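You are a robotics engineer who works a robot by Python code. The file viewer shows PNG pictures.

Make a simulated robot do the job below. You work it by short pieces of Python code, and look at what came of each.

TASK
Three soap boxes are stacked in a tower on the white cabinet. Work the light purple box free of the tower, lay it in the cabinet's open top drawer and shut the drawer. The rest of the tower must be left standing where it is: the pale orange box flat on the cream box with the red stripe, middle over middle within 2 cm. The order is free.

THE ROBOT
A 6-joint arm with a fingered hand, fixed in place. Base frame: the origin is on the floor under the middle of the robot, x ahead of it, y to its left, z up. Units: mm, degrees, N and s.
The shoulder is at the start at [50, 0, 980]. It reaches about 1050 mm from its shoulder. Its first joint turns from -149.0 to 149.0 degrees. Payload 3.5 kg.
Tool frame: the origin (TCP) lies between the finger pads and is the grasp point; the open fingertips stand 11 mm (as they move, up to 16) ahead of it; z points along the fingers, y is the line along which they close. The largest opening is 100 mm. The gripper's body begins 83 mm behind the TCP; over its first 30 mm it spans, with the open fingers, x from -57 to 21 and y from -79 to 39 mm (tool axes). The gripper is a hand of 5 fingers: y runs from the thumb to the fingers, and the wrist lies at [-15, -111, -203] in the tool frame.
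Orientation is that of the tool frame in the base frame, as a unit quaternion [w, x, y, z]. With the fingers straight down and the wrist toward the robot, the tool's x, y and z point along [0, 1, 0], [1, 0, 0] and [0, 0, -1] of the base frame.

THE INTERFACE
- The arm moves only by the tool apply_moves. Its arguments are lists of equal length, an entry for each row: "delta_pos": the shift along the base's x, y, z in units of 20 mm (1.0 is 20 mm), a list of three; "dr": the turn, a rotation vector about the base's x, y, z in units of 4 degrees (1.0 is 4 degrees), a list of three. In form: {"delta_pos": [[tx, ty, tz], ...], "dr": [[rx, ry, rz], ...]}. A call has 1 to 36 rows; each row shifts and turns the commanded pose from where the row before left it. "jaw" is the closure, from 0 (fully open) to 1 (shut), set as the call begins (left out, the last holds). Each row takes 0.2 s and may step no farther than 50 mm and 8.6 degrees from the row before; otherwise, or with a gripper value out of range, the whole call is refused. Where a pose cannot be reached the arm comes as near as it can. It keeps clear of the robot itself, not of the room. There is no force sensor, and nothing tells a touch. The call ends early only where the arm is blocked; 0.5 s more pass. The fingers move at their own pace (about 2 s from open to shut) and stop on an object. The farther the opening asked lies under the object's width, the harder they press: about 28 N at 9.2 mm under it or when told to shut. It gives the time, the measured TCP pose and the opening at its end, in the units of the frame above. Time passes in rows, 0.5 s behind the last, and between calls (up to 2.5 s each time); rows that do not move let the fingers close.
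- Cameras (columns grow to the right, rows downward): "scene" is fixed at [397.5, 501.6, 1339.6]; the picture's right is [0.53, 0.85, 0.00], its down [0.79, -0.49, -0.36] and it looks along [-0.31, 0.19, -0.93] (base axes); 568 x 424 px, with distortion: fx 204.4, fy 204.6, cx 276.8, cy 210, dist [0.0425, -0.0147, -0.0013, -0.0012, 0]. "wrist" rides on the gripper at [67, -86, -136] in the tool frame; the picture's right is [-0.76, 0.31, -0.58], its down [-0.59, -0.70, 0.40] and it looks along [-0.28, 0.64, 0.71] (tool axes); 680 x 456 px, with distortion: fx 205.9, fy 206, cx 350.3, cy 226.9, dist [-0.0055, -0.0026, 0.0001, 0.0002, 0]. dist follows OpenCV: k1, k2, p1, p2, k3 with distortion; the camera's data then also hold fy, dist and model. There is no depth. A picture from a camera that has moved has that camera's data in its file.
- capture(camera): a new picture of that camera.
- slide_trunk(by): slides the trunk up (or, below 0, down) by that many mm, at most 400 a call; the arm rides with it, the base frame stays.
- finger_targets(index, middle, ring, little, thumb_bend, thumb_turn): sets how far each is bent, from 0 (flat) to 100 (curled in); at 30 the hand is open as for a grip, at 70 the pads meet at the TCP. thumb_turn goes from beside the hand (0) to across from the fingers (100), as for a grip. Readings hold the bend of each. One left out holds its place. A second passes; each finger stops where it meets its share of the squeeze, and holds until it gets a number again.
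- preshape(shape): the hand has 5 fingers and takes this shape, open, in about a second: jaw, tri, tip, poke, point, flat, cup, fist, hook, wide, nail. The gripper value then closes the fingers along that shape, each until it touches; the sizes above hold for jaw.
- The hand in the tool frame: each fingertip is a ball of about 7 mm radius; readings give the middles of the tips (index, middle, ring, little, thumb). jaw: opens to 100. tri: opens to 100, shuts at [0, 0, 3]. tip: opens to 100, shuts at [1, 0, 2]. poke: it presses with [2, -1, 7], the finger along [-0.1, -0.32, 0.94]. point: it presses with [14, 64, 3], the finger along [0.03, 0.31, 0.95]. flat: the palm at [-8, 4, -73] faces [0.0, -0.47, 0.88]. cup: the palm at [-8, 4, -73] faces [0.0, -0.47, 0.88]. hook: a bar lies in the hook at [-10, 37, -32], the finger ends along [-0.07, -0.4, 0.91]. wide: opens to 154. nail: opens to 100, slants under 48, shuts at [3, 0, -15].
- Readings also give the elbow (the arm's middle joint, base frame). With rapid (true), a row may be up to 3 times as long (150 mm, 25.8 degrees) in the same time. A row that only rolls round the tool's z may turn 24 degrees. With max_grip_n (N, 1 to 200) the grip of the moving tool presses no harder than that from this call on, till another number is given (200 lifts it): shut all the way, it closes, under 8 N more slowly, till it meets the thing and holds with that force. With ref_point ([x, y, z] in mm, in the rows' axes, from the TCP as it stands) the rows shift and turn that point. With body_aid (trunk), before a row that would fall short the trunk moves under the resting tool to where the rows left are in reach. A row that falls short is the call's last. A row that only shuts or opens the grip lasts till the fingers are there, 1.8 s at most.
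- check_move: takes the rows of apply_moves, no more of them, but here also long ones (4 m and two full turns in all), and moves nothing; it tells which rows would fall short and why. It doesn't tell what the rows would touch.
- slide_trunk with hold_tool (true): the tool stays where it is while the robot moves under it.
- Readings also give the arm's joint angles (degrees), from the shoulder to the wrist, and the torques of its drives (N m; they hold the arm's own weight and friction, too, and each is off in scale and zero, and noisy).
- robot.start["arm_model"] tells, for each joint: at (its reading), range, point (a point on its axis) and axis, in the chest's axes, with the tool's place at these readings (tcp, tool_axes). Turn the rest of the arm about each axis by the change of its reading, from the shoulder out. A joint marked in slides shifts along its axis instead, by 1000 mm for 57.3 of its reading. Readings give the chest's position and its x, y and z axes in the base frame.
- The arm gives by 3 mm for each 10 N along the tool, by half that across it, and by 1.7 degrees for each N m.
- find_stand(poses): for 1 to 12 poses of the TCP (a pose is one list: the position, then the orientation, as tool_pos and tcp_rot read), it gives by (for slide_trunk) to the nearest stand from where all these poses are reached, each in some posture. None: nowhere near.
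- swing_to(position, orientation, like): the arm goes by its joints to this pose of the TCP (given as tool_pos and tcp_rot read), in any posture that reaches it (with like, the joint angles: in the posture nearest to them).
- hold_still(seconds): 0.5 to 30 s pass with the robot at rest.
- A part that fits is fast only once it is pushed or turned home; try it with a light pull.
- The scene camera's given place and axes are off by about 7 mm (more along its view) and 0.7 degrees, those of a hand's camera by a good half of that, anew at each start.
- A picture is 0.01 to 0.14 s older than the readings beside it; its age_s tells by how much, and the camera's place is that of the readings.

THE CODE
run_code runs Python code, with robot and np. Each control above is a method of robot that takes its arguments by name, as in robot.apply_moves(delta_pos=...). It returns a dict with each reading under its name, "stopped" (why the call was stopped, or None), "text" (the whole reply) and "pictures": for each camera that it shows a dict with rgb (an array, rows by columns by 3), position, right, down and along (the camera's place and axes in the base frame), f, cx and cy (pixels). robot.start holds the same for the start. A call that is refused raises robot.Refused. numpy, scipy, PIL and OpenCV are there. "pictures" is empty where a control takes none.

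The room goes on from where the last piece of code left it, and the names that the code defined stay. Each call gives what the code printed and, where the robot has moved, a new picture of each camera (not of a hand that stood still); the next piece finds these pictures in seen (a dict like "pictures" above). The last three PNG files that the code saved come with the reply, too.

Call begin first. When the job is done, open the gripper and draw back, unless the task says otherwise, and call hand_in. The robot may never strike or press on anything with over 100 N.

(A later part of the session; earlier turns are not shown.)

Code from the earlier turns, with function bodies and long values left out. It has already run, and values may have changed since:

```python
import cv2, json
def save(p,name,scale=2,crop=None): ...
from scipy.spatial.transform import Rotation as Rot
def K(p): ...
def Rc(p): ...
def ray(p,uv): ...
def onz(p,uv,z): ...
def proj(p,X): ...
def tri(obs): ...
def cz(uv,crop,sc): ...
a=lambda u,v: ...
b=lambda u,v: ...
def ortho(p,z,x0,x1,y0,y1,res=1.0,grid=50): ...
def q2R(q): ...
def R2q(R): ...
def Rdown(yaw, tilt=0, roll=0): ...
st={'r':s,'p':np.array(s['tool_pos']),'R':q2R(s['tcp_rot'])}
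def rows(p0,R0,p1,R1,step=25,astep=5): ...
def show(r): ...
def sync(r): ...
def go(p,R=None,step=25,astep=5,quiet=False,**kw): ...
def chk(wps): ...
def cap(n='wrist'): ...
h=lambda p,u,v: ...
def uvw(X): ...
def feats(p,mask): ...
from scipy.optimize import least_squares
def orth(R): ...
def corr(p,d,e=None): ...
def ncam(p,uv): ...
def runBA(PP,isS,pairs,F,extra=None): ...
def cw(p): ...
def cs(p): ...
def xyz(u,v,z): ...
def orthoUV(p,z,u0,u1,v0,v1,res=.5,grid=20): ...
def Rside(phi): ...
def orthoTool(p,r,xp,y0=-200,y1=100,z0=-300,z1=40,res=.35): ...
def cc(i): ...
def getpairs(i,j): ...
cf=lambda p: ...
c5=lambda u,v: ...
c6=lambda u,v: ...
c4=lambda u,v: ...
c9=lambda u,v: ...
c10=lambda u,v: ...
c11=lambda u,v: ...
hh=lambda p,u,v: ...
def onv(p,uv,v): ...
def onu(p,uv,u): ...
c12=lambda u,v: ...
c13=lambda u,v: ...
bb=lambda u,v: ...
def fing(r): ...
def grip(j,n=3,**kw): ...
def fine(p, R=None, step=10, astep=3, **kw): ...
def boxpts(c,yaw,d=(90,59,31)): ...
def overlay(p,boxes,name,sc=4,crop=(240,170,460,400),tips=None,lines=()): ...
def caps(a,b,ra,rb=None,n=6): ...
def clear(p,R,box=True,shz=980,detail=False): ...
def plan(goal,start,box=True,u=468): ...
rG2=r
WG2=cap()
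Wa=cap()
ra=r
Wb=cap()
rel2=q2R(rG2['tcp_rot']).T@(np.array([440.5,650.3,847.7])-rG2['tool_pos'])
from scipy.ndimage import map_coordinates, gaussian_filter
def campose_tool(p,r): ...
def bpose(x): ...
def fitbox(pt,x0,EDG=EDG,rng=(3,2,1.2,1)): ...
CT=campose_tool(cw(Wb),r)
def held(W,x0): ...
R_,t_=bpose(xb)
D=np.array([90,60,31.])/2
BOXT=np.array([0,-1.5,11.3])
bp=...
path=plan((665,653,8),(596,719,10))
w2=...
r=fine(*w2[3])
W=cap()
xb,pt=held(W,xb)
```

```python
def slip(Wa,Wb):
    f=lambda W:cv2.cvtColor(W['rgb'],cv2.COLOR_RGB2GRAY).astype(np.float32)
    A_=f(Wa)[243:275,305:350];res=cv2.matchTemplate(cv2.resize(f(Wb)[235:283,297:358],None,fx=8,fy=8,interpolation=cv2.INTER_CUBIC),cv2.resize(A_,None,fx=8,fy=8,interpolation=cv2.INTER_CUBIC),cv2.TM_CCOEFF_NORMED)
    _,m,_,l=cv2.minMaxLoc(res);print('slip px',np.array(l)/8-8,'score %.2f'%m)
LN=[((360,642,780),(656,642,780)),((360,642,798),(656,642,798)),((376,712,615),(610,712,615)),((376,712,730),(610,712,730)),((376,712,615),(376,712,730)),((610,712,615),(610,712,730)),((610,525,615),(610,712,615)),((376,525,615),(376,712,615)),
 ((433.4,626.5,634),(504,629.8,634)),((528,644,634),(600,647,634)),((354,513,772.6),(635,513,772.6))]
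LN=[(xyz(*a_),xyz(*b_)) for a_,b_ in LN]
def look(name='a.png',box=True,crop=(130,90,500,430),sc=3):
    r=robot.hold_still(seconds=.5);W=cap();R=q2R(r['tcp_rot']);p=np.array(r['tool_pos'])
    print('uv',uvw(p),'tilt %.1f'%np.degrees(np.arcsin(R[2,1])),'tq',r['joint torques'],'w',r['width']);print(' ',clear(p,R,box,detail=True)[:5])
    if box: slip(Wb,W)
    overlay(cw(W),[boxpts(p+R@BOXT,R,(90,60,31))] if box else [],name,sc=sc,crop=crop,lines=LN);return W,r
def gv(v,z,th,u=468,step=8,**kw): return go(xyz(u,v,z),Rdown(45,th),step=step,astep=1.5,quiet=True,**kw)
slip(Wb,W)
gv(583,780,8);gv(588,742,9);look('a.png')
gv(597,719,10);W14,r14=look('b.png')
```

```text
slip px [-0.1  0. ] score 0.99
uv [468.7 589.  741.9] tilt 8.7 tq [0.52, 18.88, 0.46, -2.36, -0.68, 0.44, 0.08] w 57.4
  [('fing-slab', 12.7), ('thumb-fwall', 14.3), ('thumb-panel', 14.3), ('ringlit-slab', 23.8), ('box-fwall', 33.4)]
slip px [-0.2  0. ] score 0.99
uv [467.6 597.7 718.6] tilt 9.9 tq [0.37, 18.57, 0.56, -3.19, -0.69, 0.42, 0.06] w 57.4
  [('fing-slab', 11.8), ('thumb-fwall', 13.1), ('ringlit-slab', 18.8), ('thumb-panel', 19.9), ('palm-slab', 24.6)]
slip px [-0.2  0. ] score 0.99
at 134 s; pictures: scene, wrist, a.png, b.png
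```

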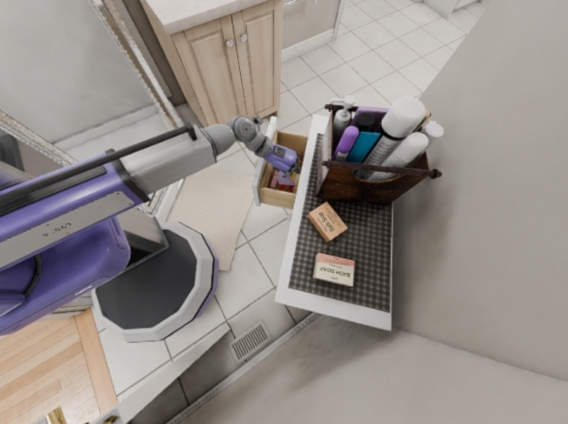

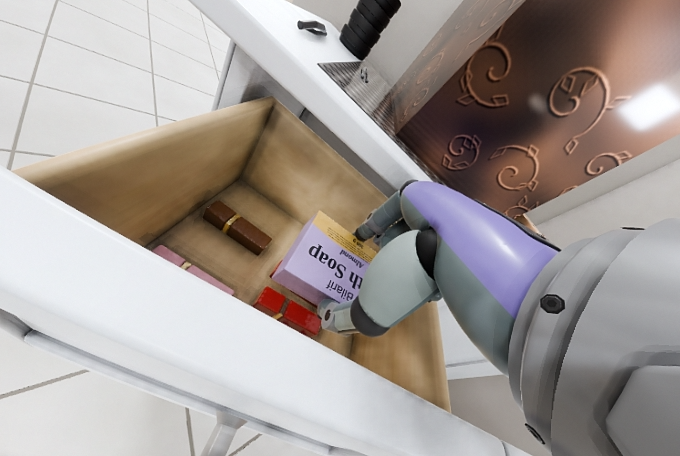

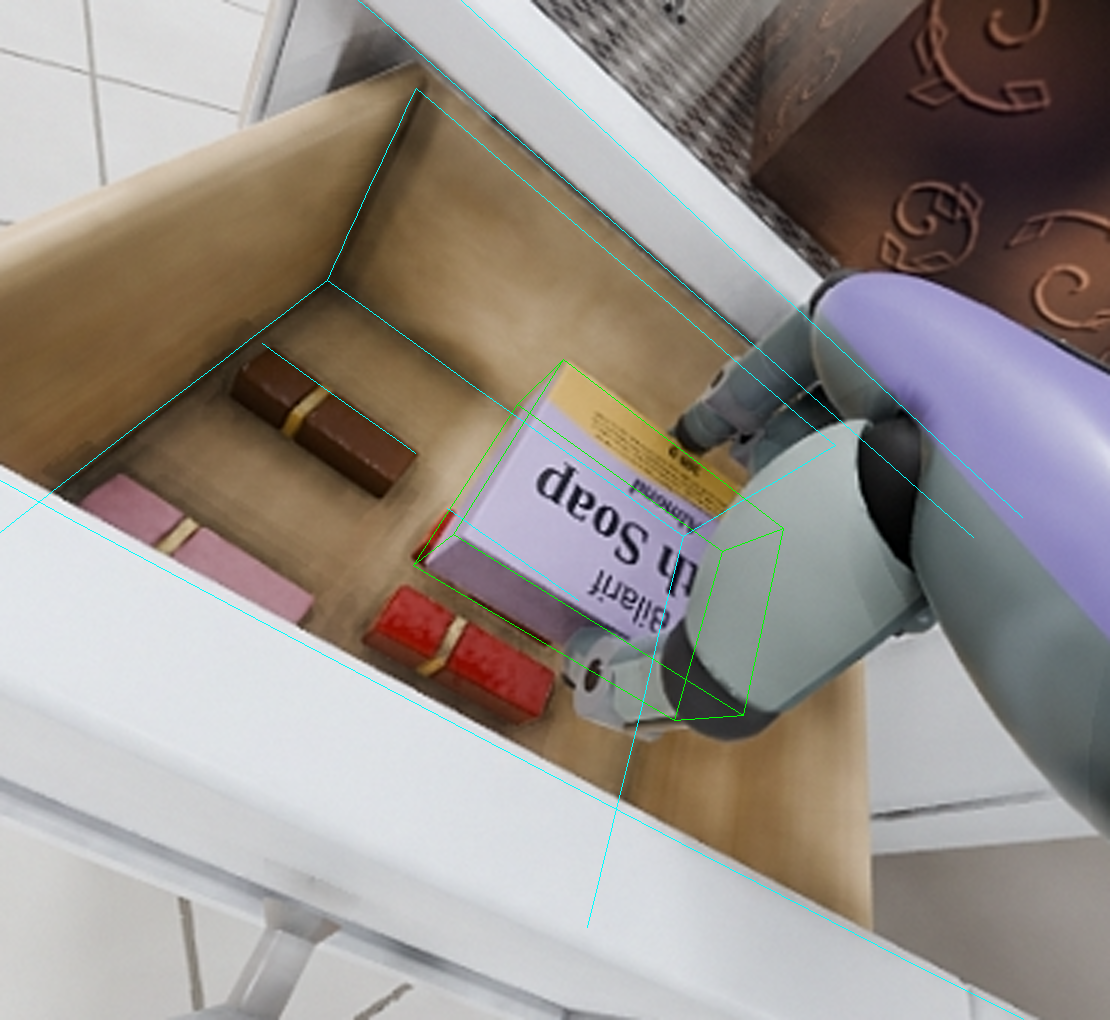

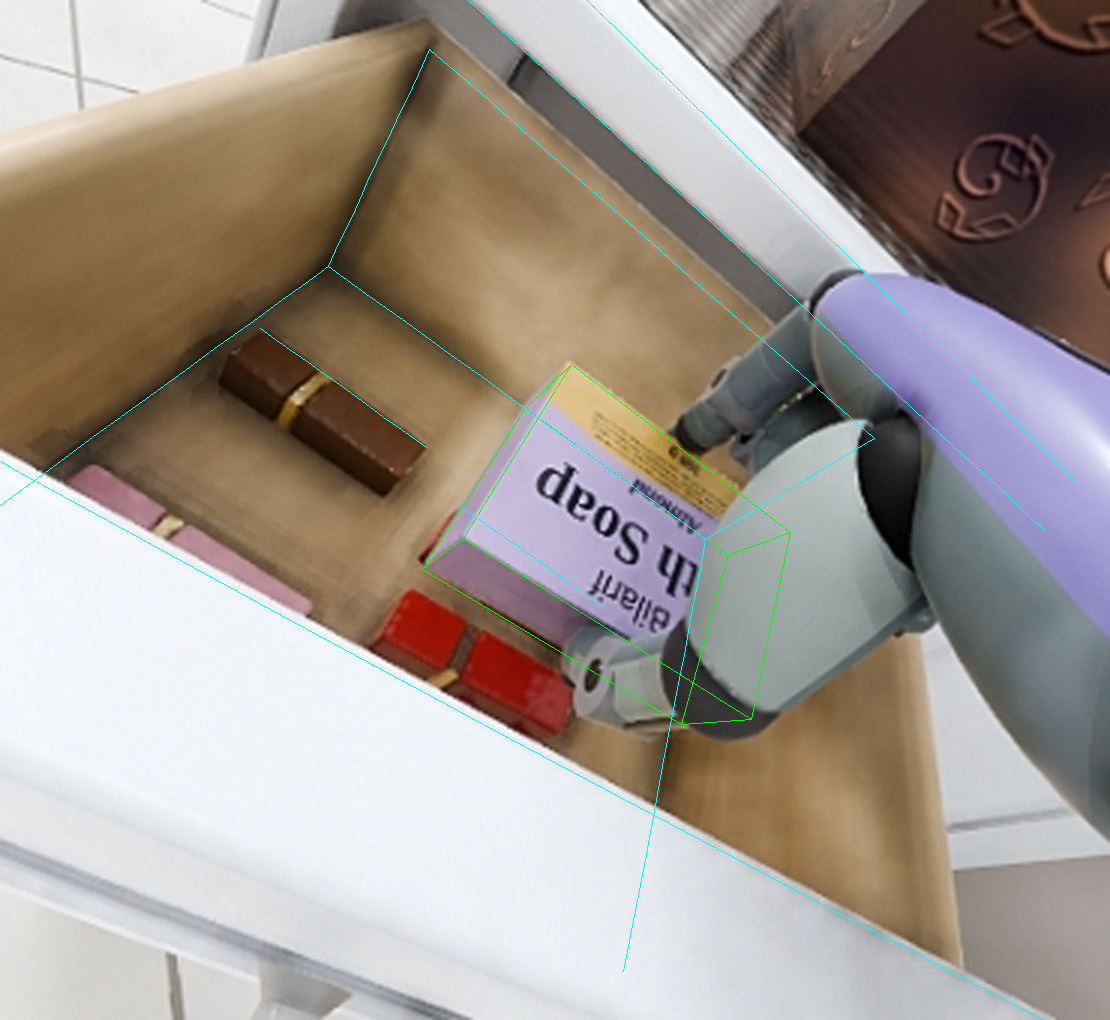

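```python
gv(599,704,8,step=5);gv(600,690,5.5,step=5);gv(604,682,4,step=4);gv(612,677,4.5,step=4);gv(620,674.5,6,step=4);W15,r15=look('a.png')
gv(632,674,10,step=3);W16,r16=look('b.png',crop=(130,60,560,430))
```

```text
uv [468.  621.7 673.9] tilt 5.7 tq [0.47, 19.31, 0.53, -4.95, -0.59, 0.45, 0.07] w 57.4
  [('palm-slab', 8.4), ('box-lipR', 10.0), ('flange-panel', 13.6), ('fing-slab', 16.4), ('box-lipB', 19.3)]
slip px [-0.2  0. ] score 0.99
uv [468.  633.9 673.4] tilt 10.1 tq [0.42, 18.91, 0.58, -5.35, -0.62, 0.39, 0.09] w 57.4
  [('palm-slab', 6.9), ('box-lipR', 7.4), ('flange-panel', 10.9), ('fing-slab', 15.4), ('cam-panel', 15.4)]
slip px [-0.2  0. ] score 0.99
at 141 s; pictures: scene, wrist, a.png, b.png
```

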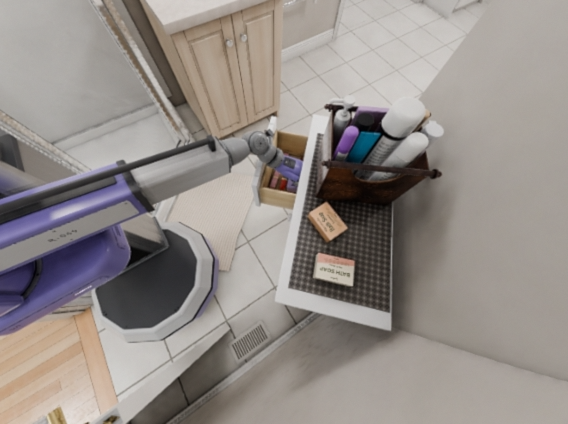

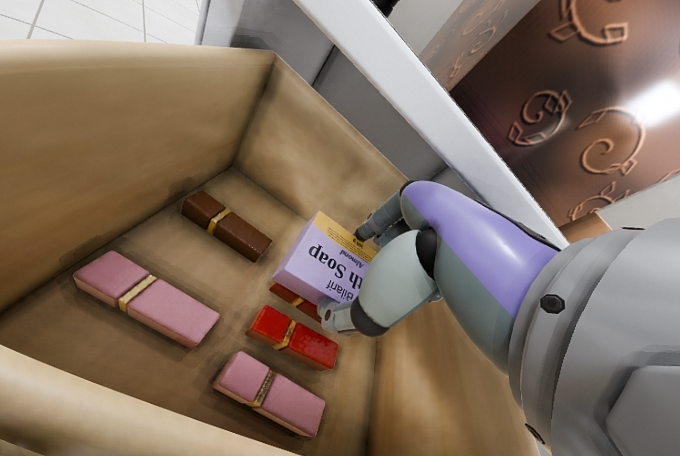

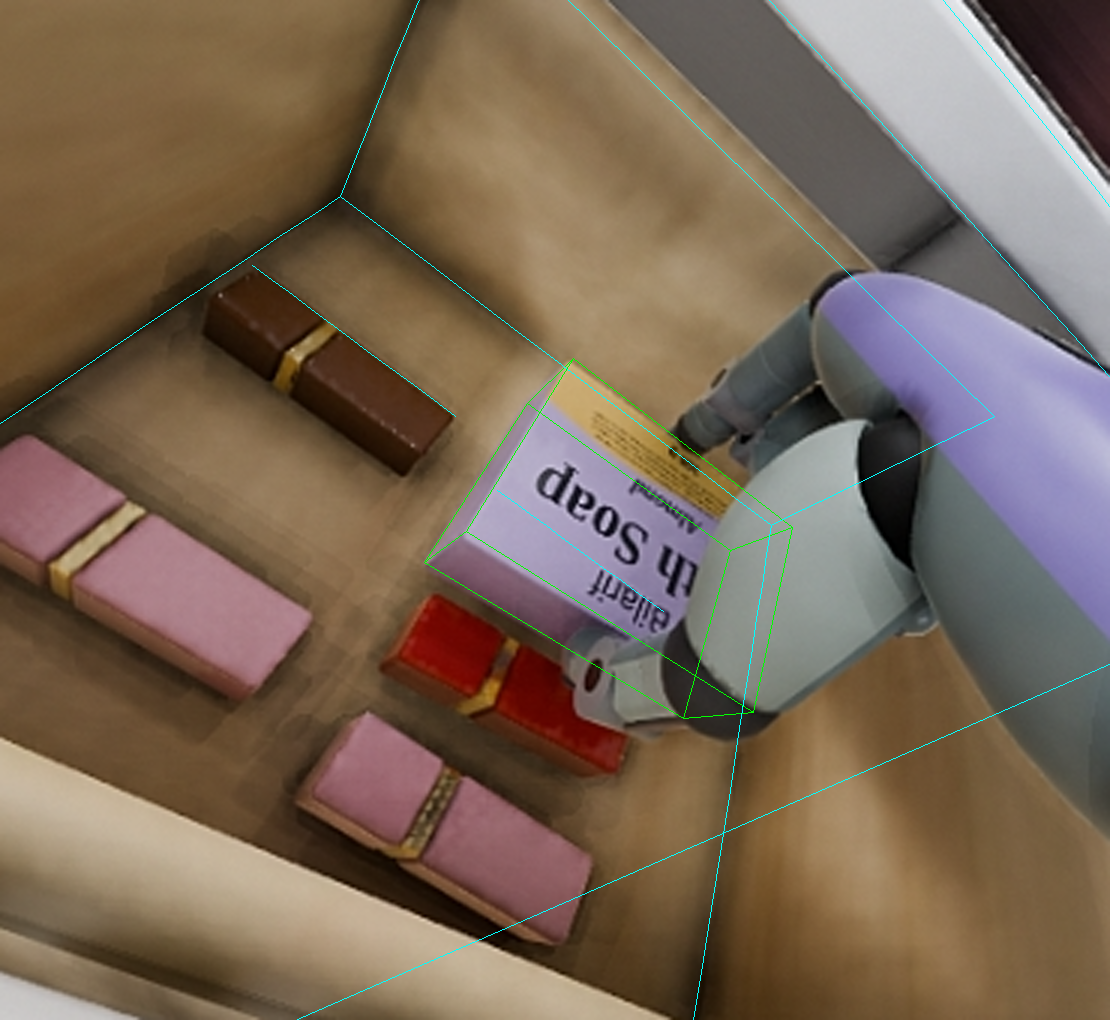

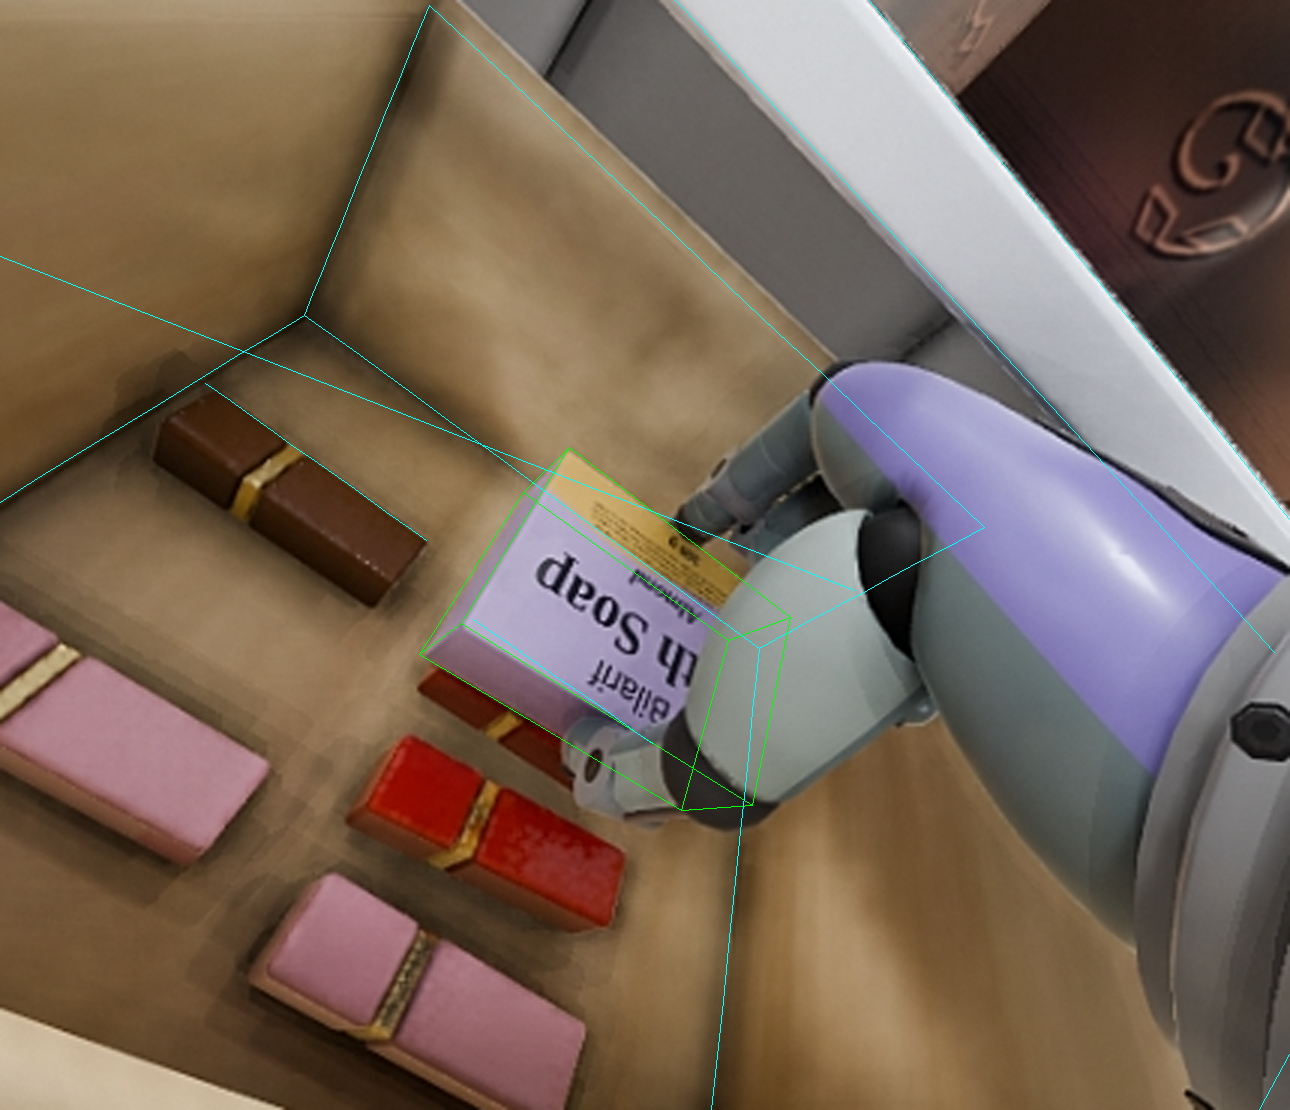

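```python
gv(639.5,674,13.5,step=3);gv(647,673.5,15,step=3);W17,r17=look('a.png',crop=(130,60,560,430))
```

```text
uv [466.9 647.6 672. ] tilt 14.7 tq [0.34, 19.17, 0.47, -6.01, -0.7, 0.35, 0.05] w 57.4
  [('box-lipR', 4.1), ('palm-slab', 6.3), ('flange-panel', 8.8), ('cam-panel', 9.3), ('fing-slab', 15.7)]
slip px [-0.2  0. ] score 0.98
at 144 s; pictures: scene, wrist, a.png
```

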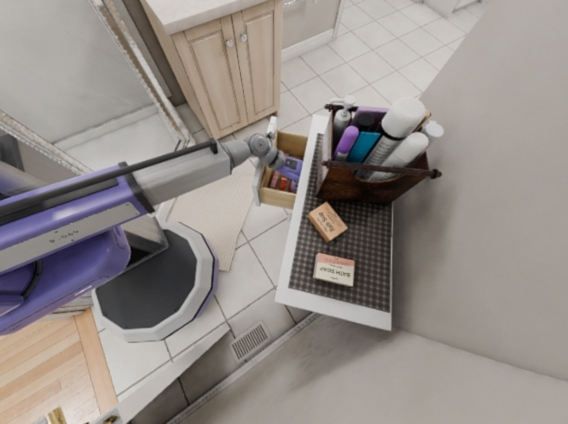

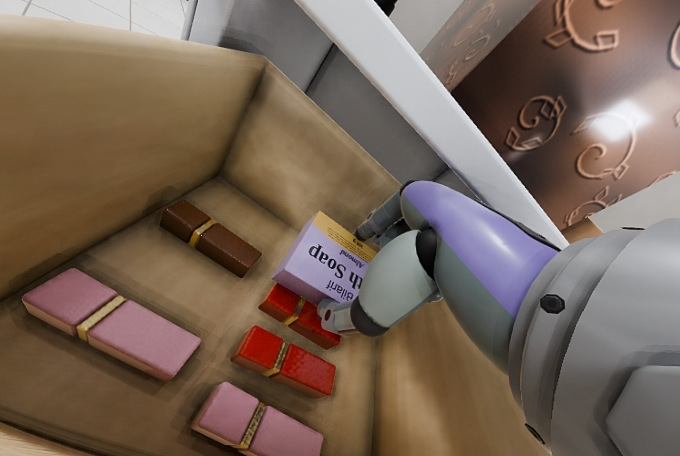

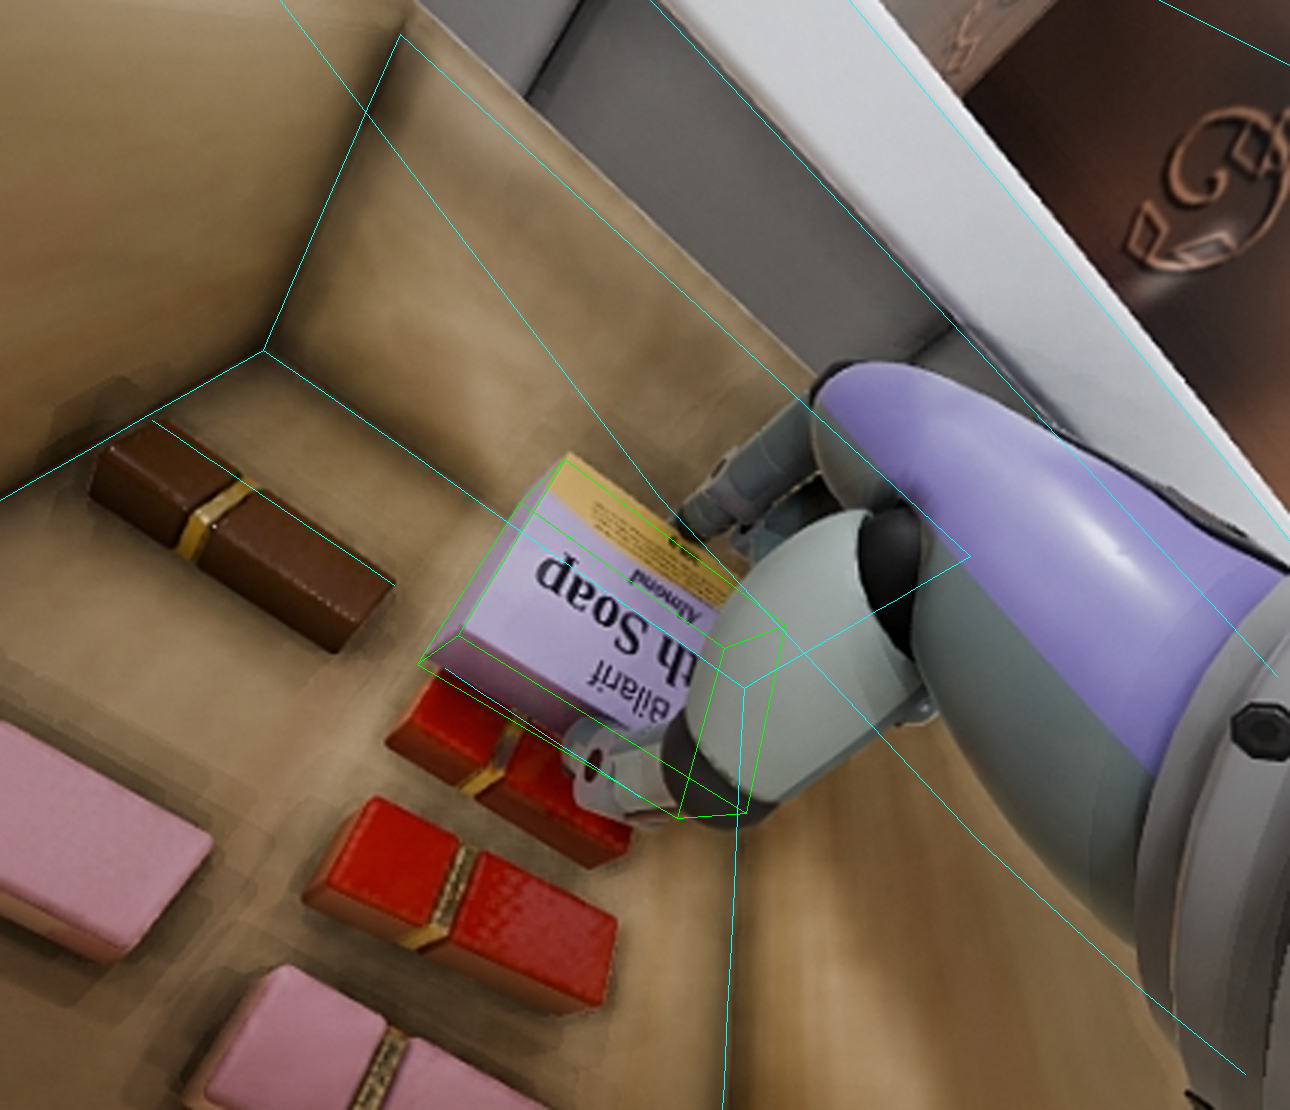

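```python
LN=LN[:-1]
gv(654,673,15.5,step=3);gv(659,669.5,15,step=3);gv(662,665,13.5,step=3);W18,r18=look('a.png',crop=(130,60,560,430))
```

```text
uv [467.3 663.1 663.7] tilt 13.8 tq [0.39, 19.39, 0.47, -5.97, -0.67, 0.39, 0.07] w 57.4
  [('palm-slab', 7.3), ('fing-bwall', 8.1), ('box-lipR', 8.6), ('thumb-lipR', 10.3), ('cam-panel', 12.8)]
slip px [-0.2  0. ] score 0.99
at 147 s; pictures: scene, wrist, a.png
```

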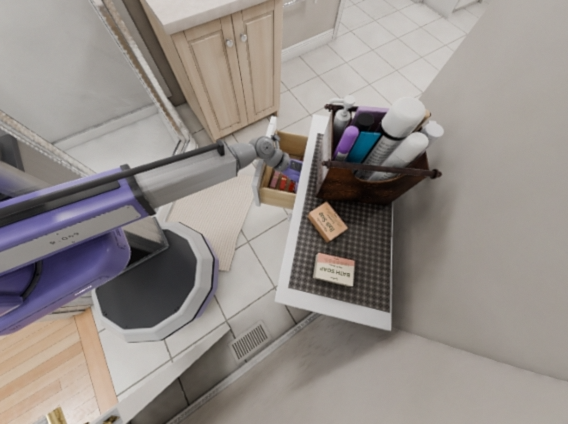

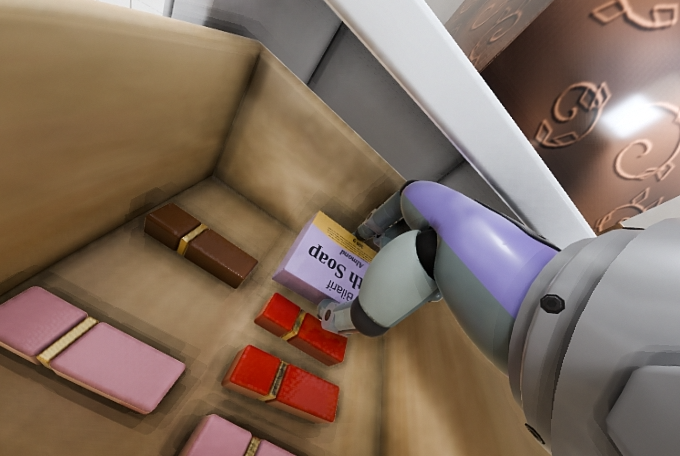

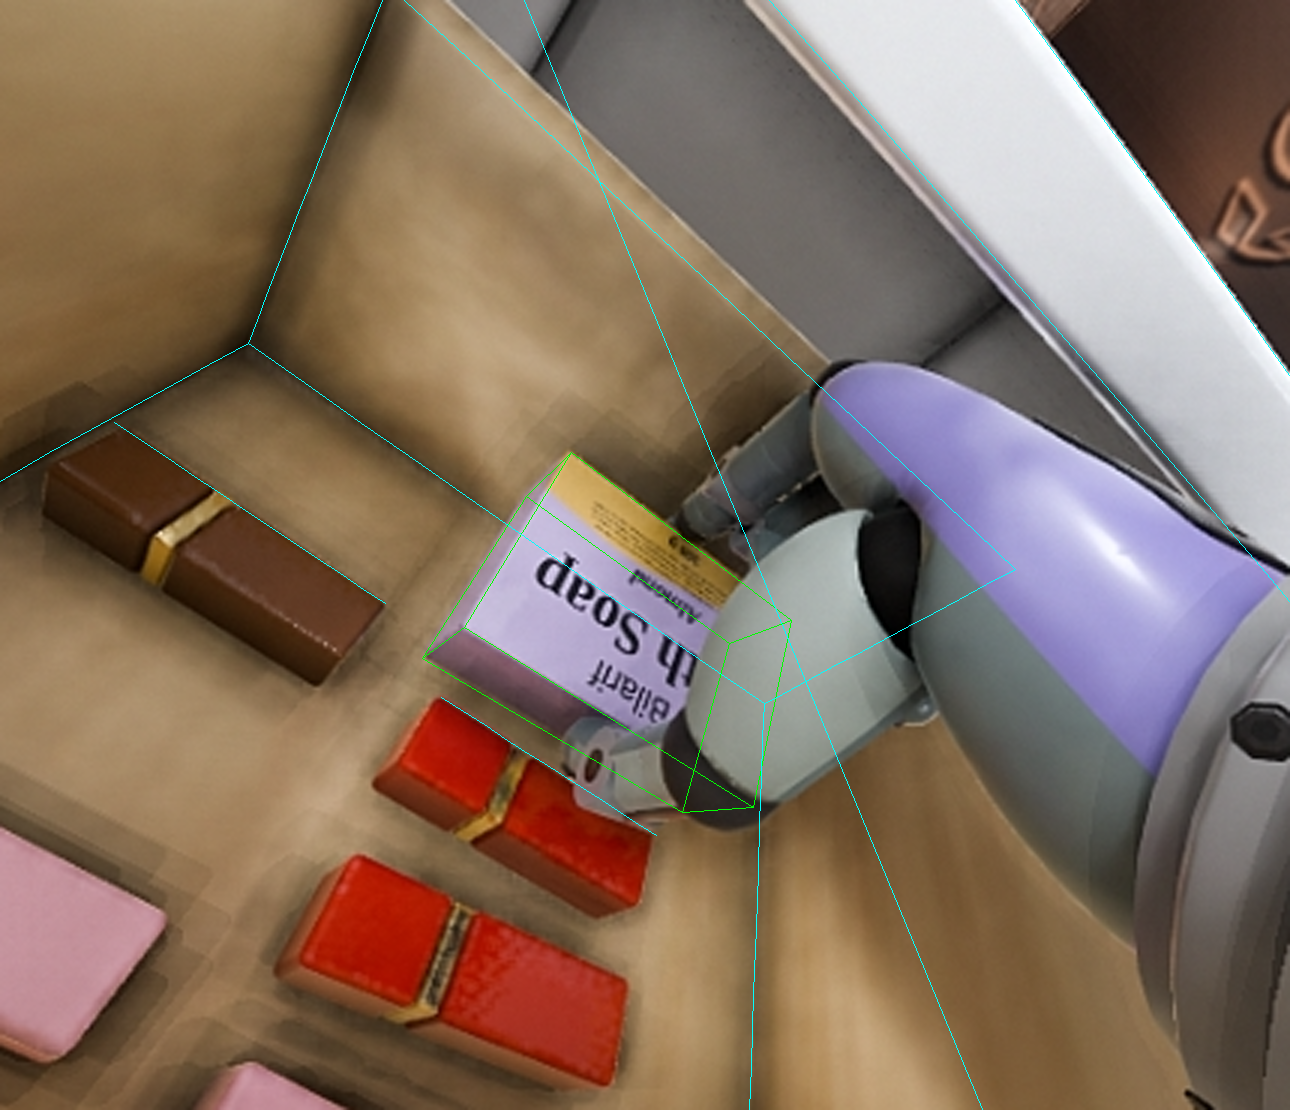

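```python
for v,z,th in [(664,653,6),(664,650,5),(664,649,4),(664,648,3),(664,647,2)]: print(v,z,th,clear(xyz(468,v,z),Rdown(45,th),detail=True))
gv(663.5,659,10,step=3);gv(663.5,653,6,step=2);W19,r19=look('a.png',crop=(200,150,460,400),sc=4)
print(uvw(W19['position']),uvw(r19['tool_pos']+q2R(r19['tcp_rot'])@np.array([67,-86,-136])))
```

```text
664 653 6 [('thumb-lipR', 4.6), ('box-lipR', 5.4), ('fing-bwall', 5.9), ('box-floor', 8.1), ('palm-slab', 9.3), ('box-lipB', 14.0), ('box-bwall', 16.9)]
664 650 5 [('thumb-lipR', 2.2), ('box-lipR', 5.0), ('fing-bwall', 5.3), ('box-floor', 5.6), ('palm-slab', 10.8), ('box-lipB', 14.0), ('ringlit-bwall', 16.4)]
664 649 4 [('thumb-lipR', 1.9), ('box-lipR', 4.6), ('fing-bwall', 4.8), ('box-floor', 5.1), ('palm-slab', 10.3), ('box-lipB', 14.0), ('ringlit-bwall', 15.7)]
664 648 3 [('thumb-lipR', 1.5), ('fing-bwall', 4.2), ('box-lipR', 4.3), ('box-floor', 4.6), ('palm-slab', 10.0), ('flange-slab', 13.6), ('box-lipB', 14.0)]
664 647 2 [('thumb-lipR', 1.2), ('fing-bwall', 3.6), ('box-lipR', 4.0), ('box-floor', 4.1), ('palm-slab', 9.9), ('flange-slab', 11.1), ('box-lipB', 14.0)]
uv [467.1 665.  653.2] tilt 6.2 tq [0.47, 19.65, 0.57, -5.48, -0.55, 0.47, 0.07] w 57.4
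  [('thumb-lipR', 4.7), ('fing-bwall', 5.1), ('box-lipR', 6.4), ('box-floor', 7.9), ('palm-slab', 9.1)]
slip px [-0.2  0. ] score 0.98
[534.2 568.4 779.9] [533.3 564.7 779.5]
at 150 s; pictures: scene, wrist, a.png
```

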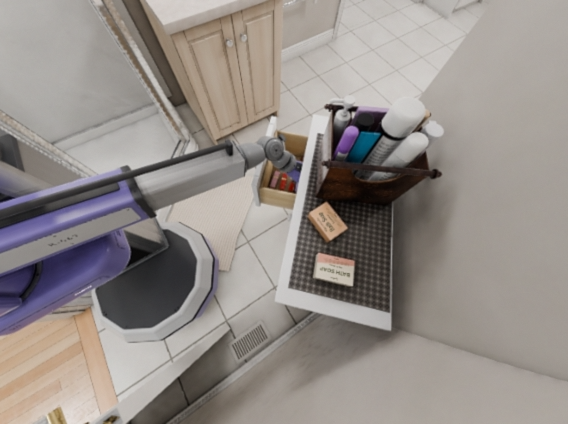

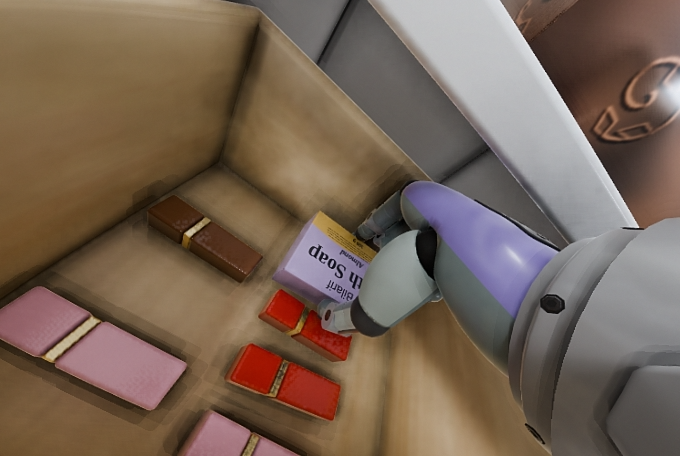

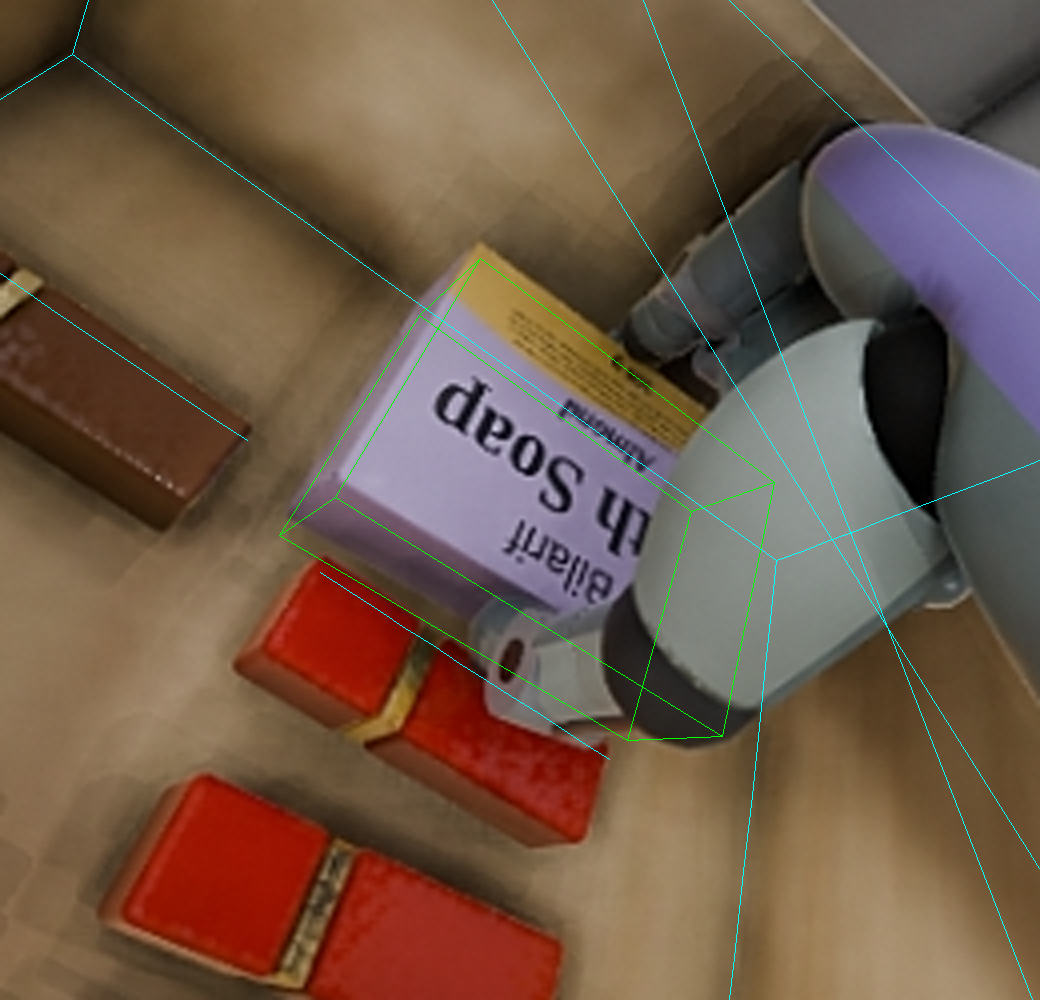

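```python
def camfrom(p,R,W):
    q=dict(CT);q['rgb']=W['rgb'];q['position']=p+R@CT['position']
    for k in('right','down','along'):q[k]=R@CT[k]
    return q
for i in range(3):
    r=robot.capture(camera='wrist');print(uvw(r['pictures']['wrist']['position']),uvw(r['tool_pos']) if 'tool_pos' in r else None)
print(CT['position'])
q=camfrom(np.array(r19['tool_pos']),q2R(r19['tcp_rot']),W19)
LN=[l for l in LN[2:]]
overlay(q,[boxpts(r19['tool_pos']+q2R(r19['tcp_rot'])@BOXT,q2R(r19['tcp_rot']),(90,60,31))],'a.png',crop=(200,150,460,400),sc=4,lines=LN)
```

```text
[534.2 568.4 779.9] None
[534.2 568.4 779.9] None
[534.2 568.4 779.9] None
[  67.2  -87.4 -139.5]
at 150 s; pictures: a.png
```

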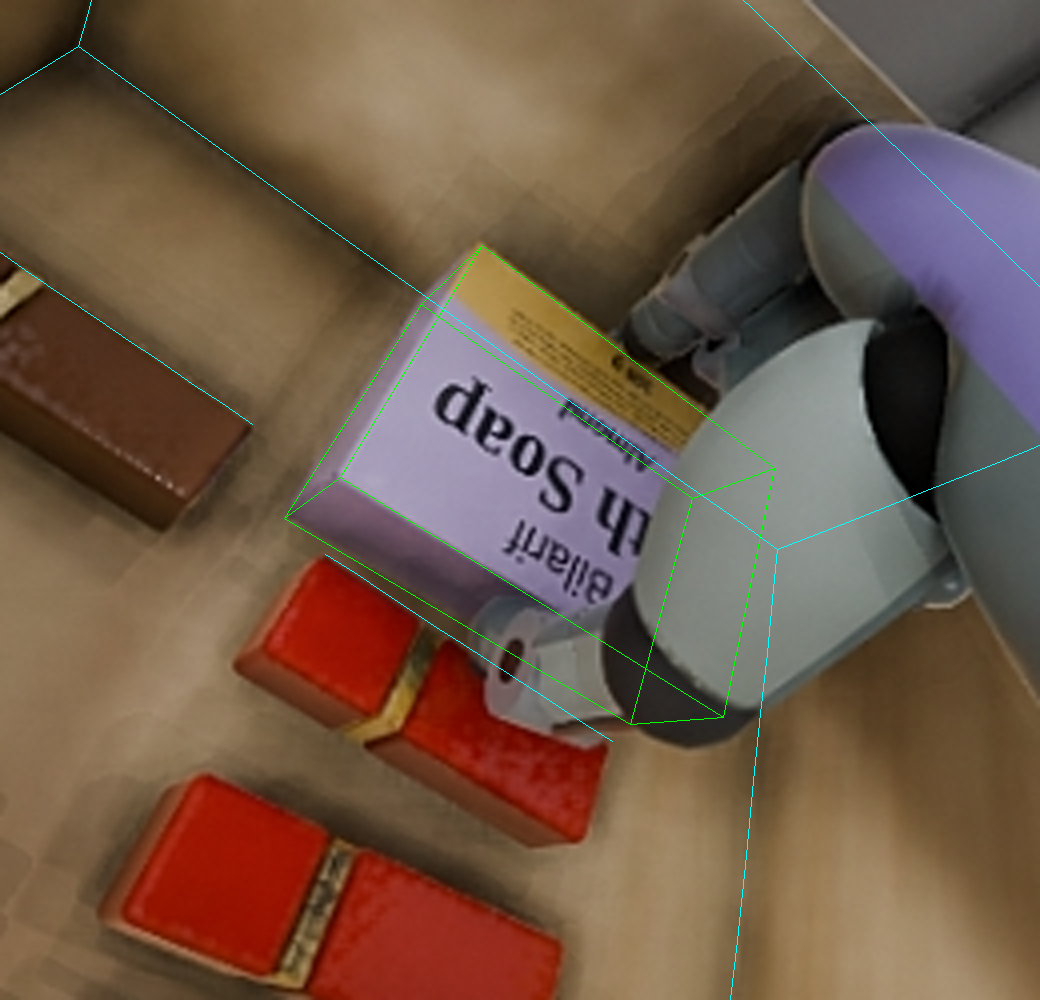

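```python
def look(name='a.png',box=True,crop=(200,150,460,400),sc=4,boxes=None):
    r=robot.hold_still(seconds=.5);W=cap();R=q2R(r['tcp_rot']);p=np.array(r['tool_pos'])
    print('uv',uvw(p),'tilt %.1f'%np.degrees(np.arcsin(R[2,1])),'tq',r['joint torques'],'w',r['width'],r['fingertips'][0],r['fingertips'][4]);print(' ',clear(p,R,box,detail=True)[:5])
    if box: slip(Wb,W)
    overlay(camfrom(p,R,W),boxes if boxes is not None else [boxpts(p+R@BOXT,R,(90,60,31))],name,sc=sc,crop=crop,lines=LN);return W,r
gv(663.5,649.5,4,step=1.5);W20,r20=look('a.png')
grip(1.0,n=6,max_grip_n=3);grip(1.0,n=8,max_grip_n=1);W21,r21=look('b.png')
```

```text
uv [467.1 665.2 650.3] tilt 3.9 tq [-0.18, 17.51, 0.53, -4.86, -0.19, 0.23, 0.03] w 57.4 [-0.8, 32.9, 4.2] [-0.6, -37.0, 2.4]
  [('thumb-lipR', 3.2), ('fing-bwall', 3.5), ('box-lipR', 5.9), ('box-floor', 6.3), ('palm-slab', 8.5)]
slip px [-0.1  0.1] score 0.99
w 58.9 tip bend [46.0, 97.0, 99.0, 100.0, 47.0, 100.0] tips [[-0.2, 34.7, 3.9], [-8.1, -14.9, -41.2], [-23.3, -18.8, -49.9], [-32.2, -17.0, -57.2], [-0.4, -37.4, 3.1]]
w 58.9 tip bend [46.0, 93.0, 95.0, 98.0, 47.0, 100.0] tips [[-0.2, 36.0, 4.1], [-7.9, -12.5, -35.2], [-23.8, -17.2, -44.2], [-33.0, -17.0, -52.4], [-0.4, -37.4, 3.1]]
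uv [466.9 665.5 650. ] tilt 3.9 tq [0.66, 17.46, 0.45, -4.66, -0.38, 0.3, -0.01] w 58.9 [-0.2, 36.0, 4.1] [-0.4, -37.4, 3.1]
  [('thumb-lipR', 3.0), ('fing-bwall', 3.2), ('box-floor', 6.0), ('box-lipR', 6.1), ('palm-slab', 8.7)]
slip px [ 0.5 -1. ] score 0.97
at 156 s; pictures: scene, wrist, a.png, b.png
```

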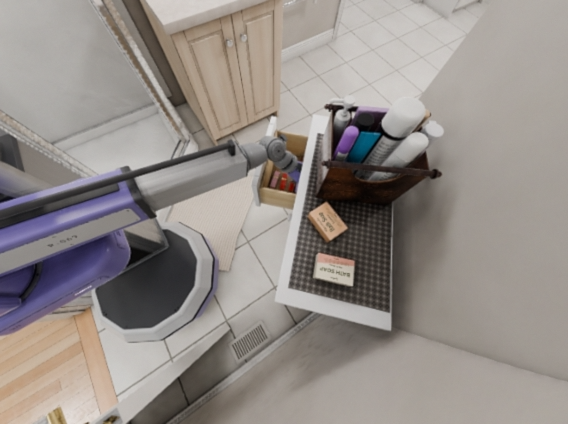

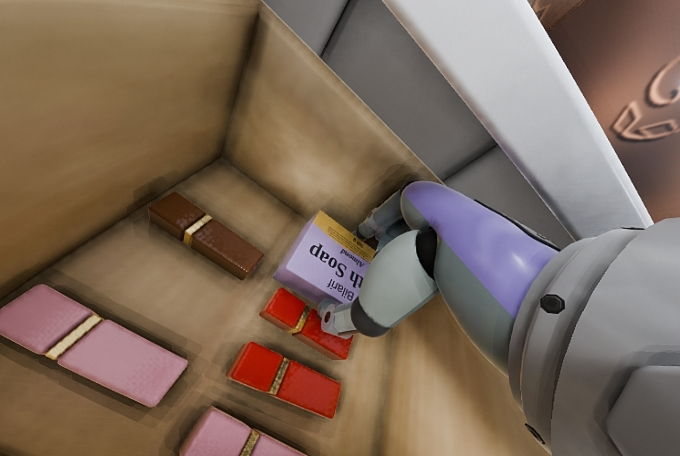

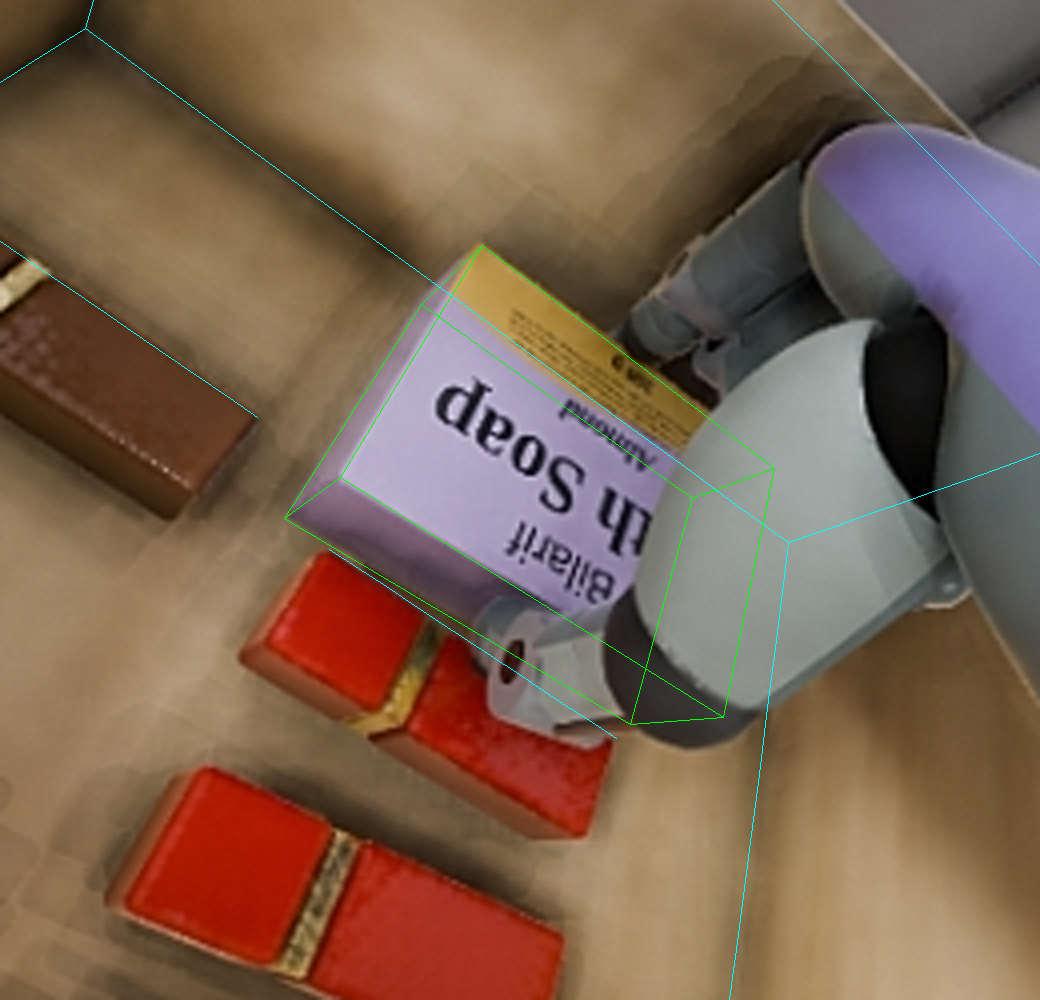

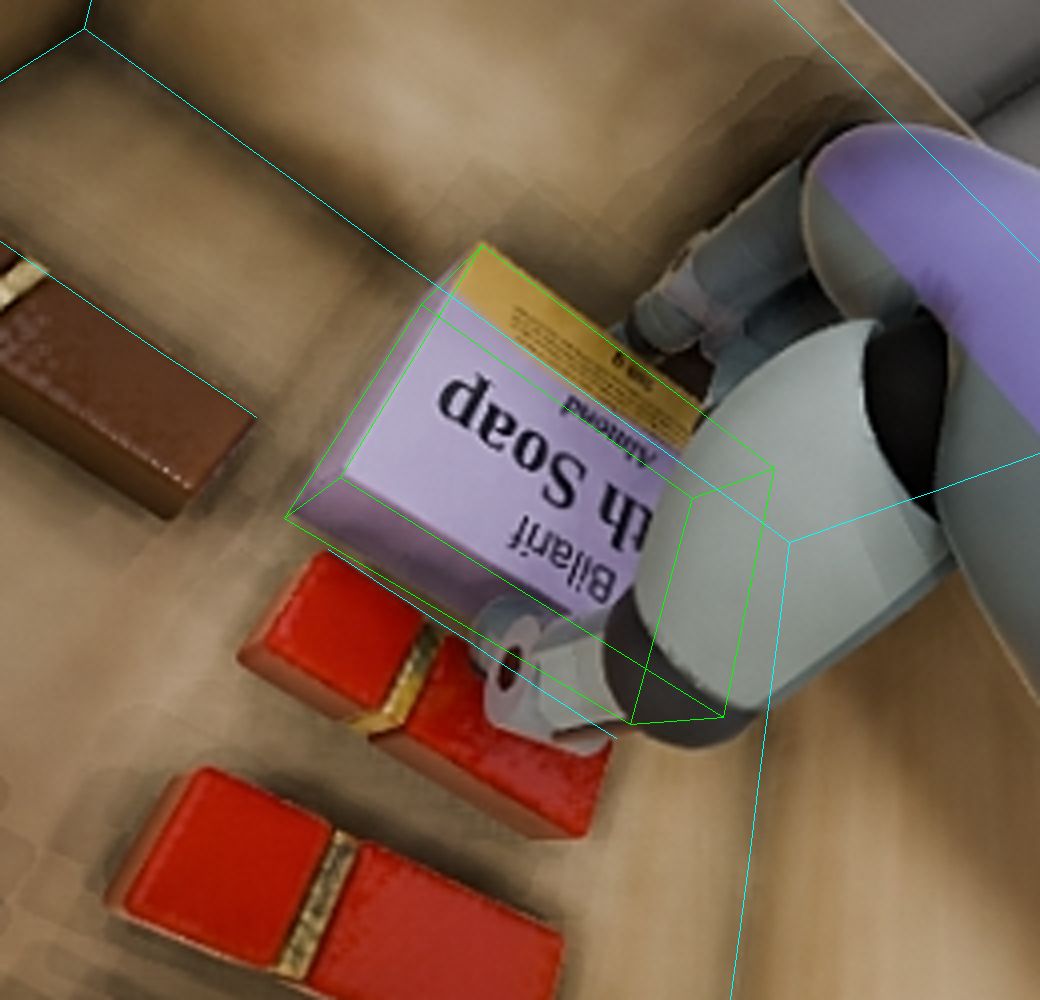

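```python
gv(663.2,647.8,3.5,step=1)
grip(.365,n=4,max_grip_n=12)
Bfin=boxpts(xyz(467,662.5,630.5),-45,(90,60,31))
W22,r22=look('a.png',box=False,boxes=[Bfin])
```

```text
w 58.0 tip bend [45.0, 93.0, 95.0, 97.0, 45.0, 100.0] tips [[-0.2, 36.8, 3.6], [-7.9, -12.5, -35.2], [-23.8, -17.2, -44.2], [-33.1, -15.7, -52.2], [-0.4, -37.4, 3.1]]
uv [468.5 665.1 649.2] tilt 3.3 tq [-1.13, 13.36, 0.47, -4.64, 0.21, -0.05, -0.02] w 58.8 [-0.2, 36.8, 3.6] [-0.4, -37.4, 3.1]
  [('thumb-lipR', 2.5), ('fing-bwall', 3.3), ('palm-slab', 8.9), ('flange-slab', 13.3), ('ringlit-bwall', 14.0)]
at 159 s; pictures: scene, wrist, a.png
```

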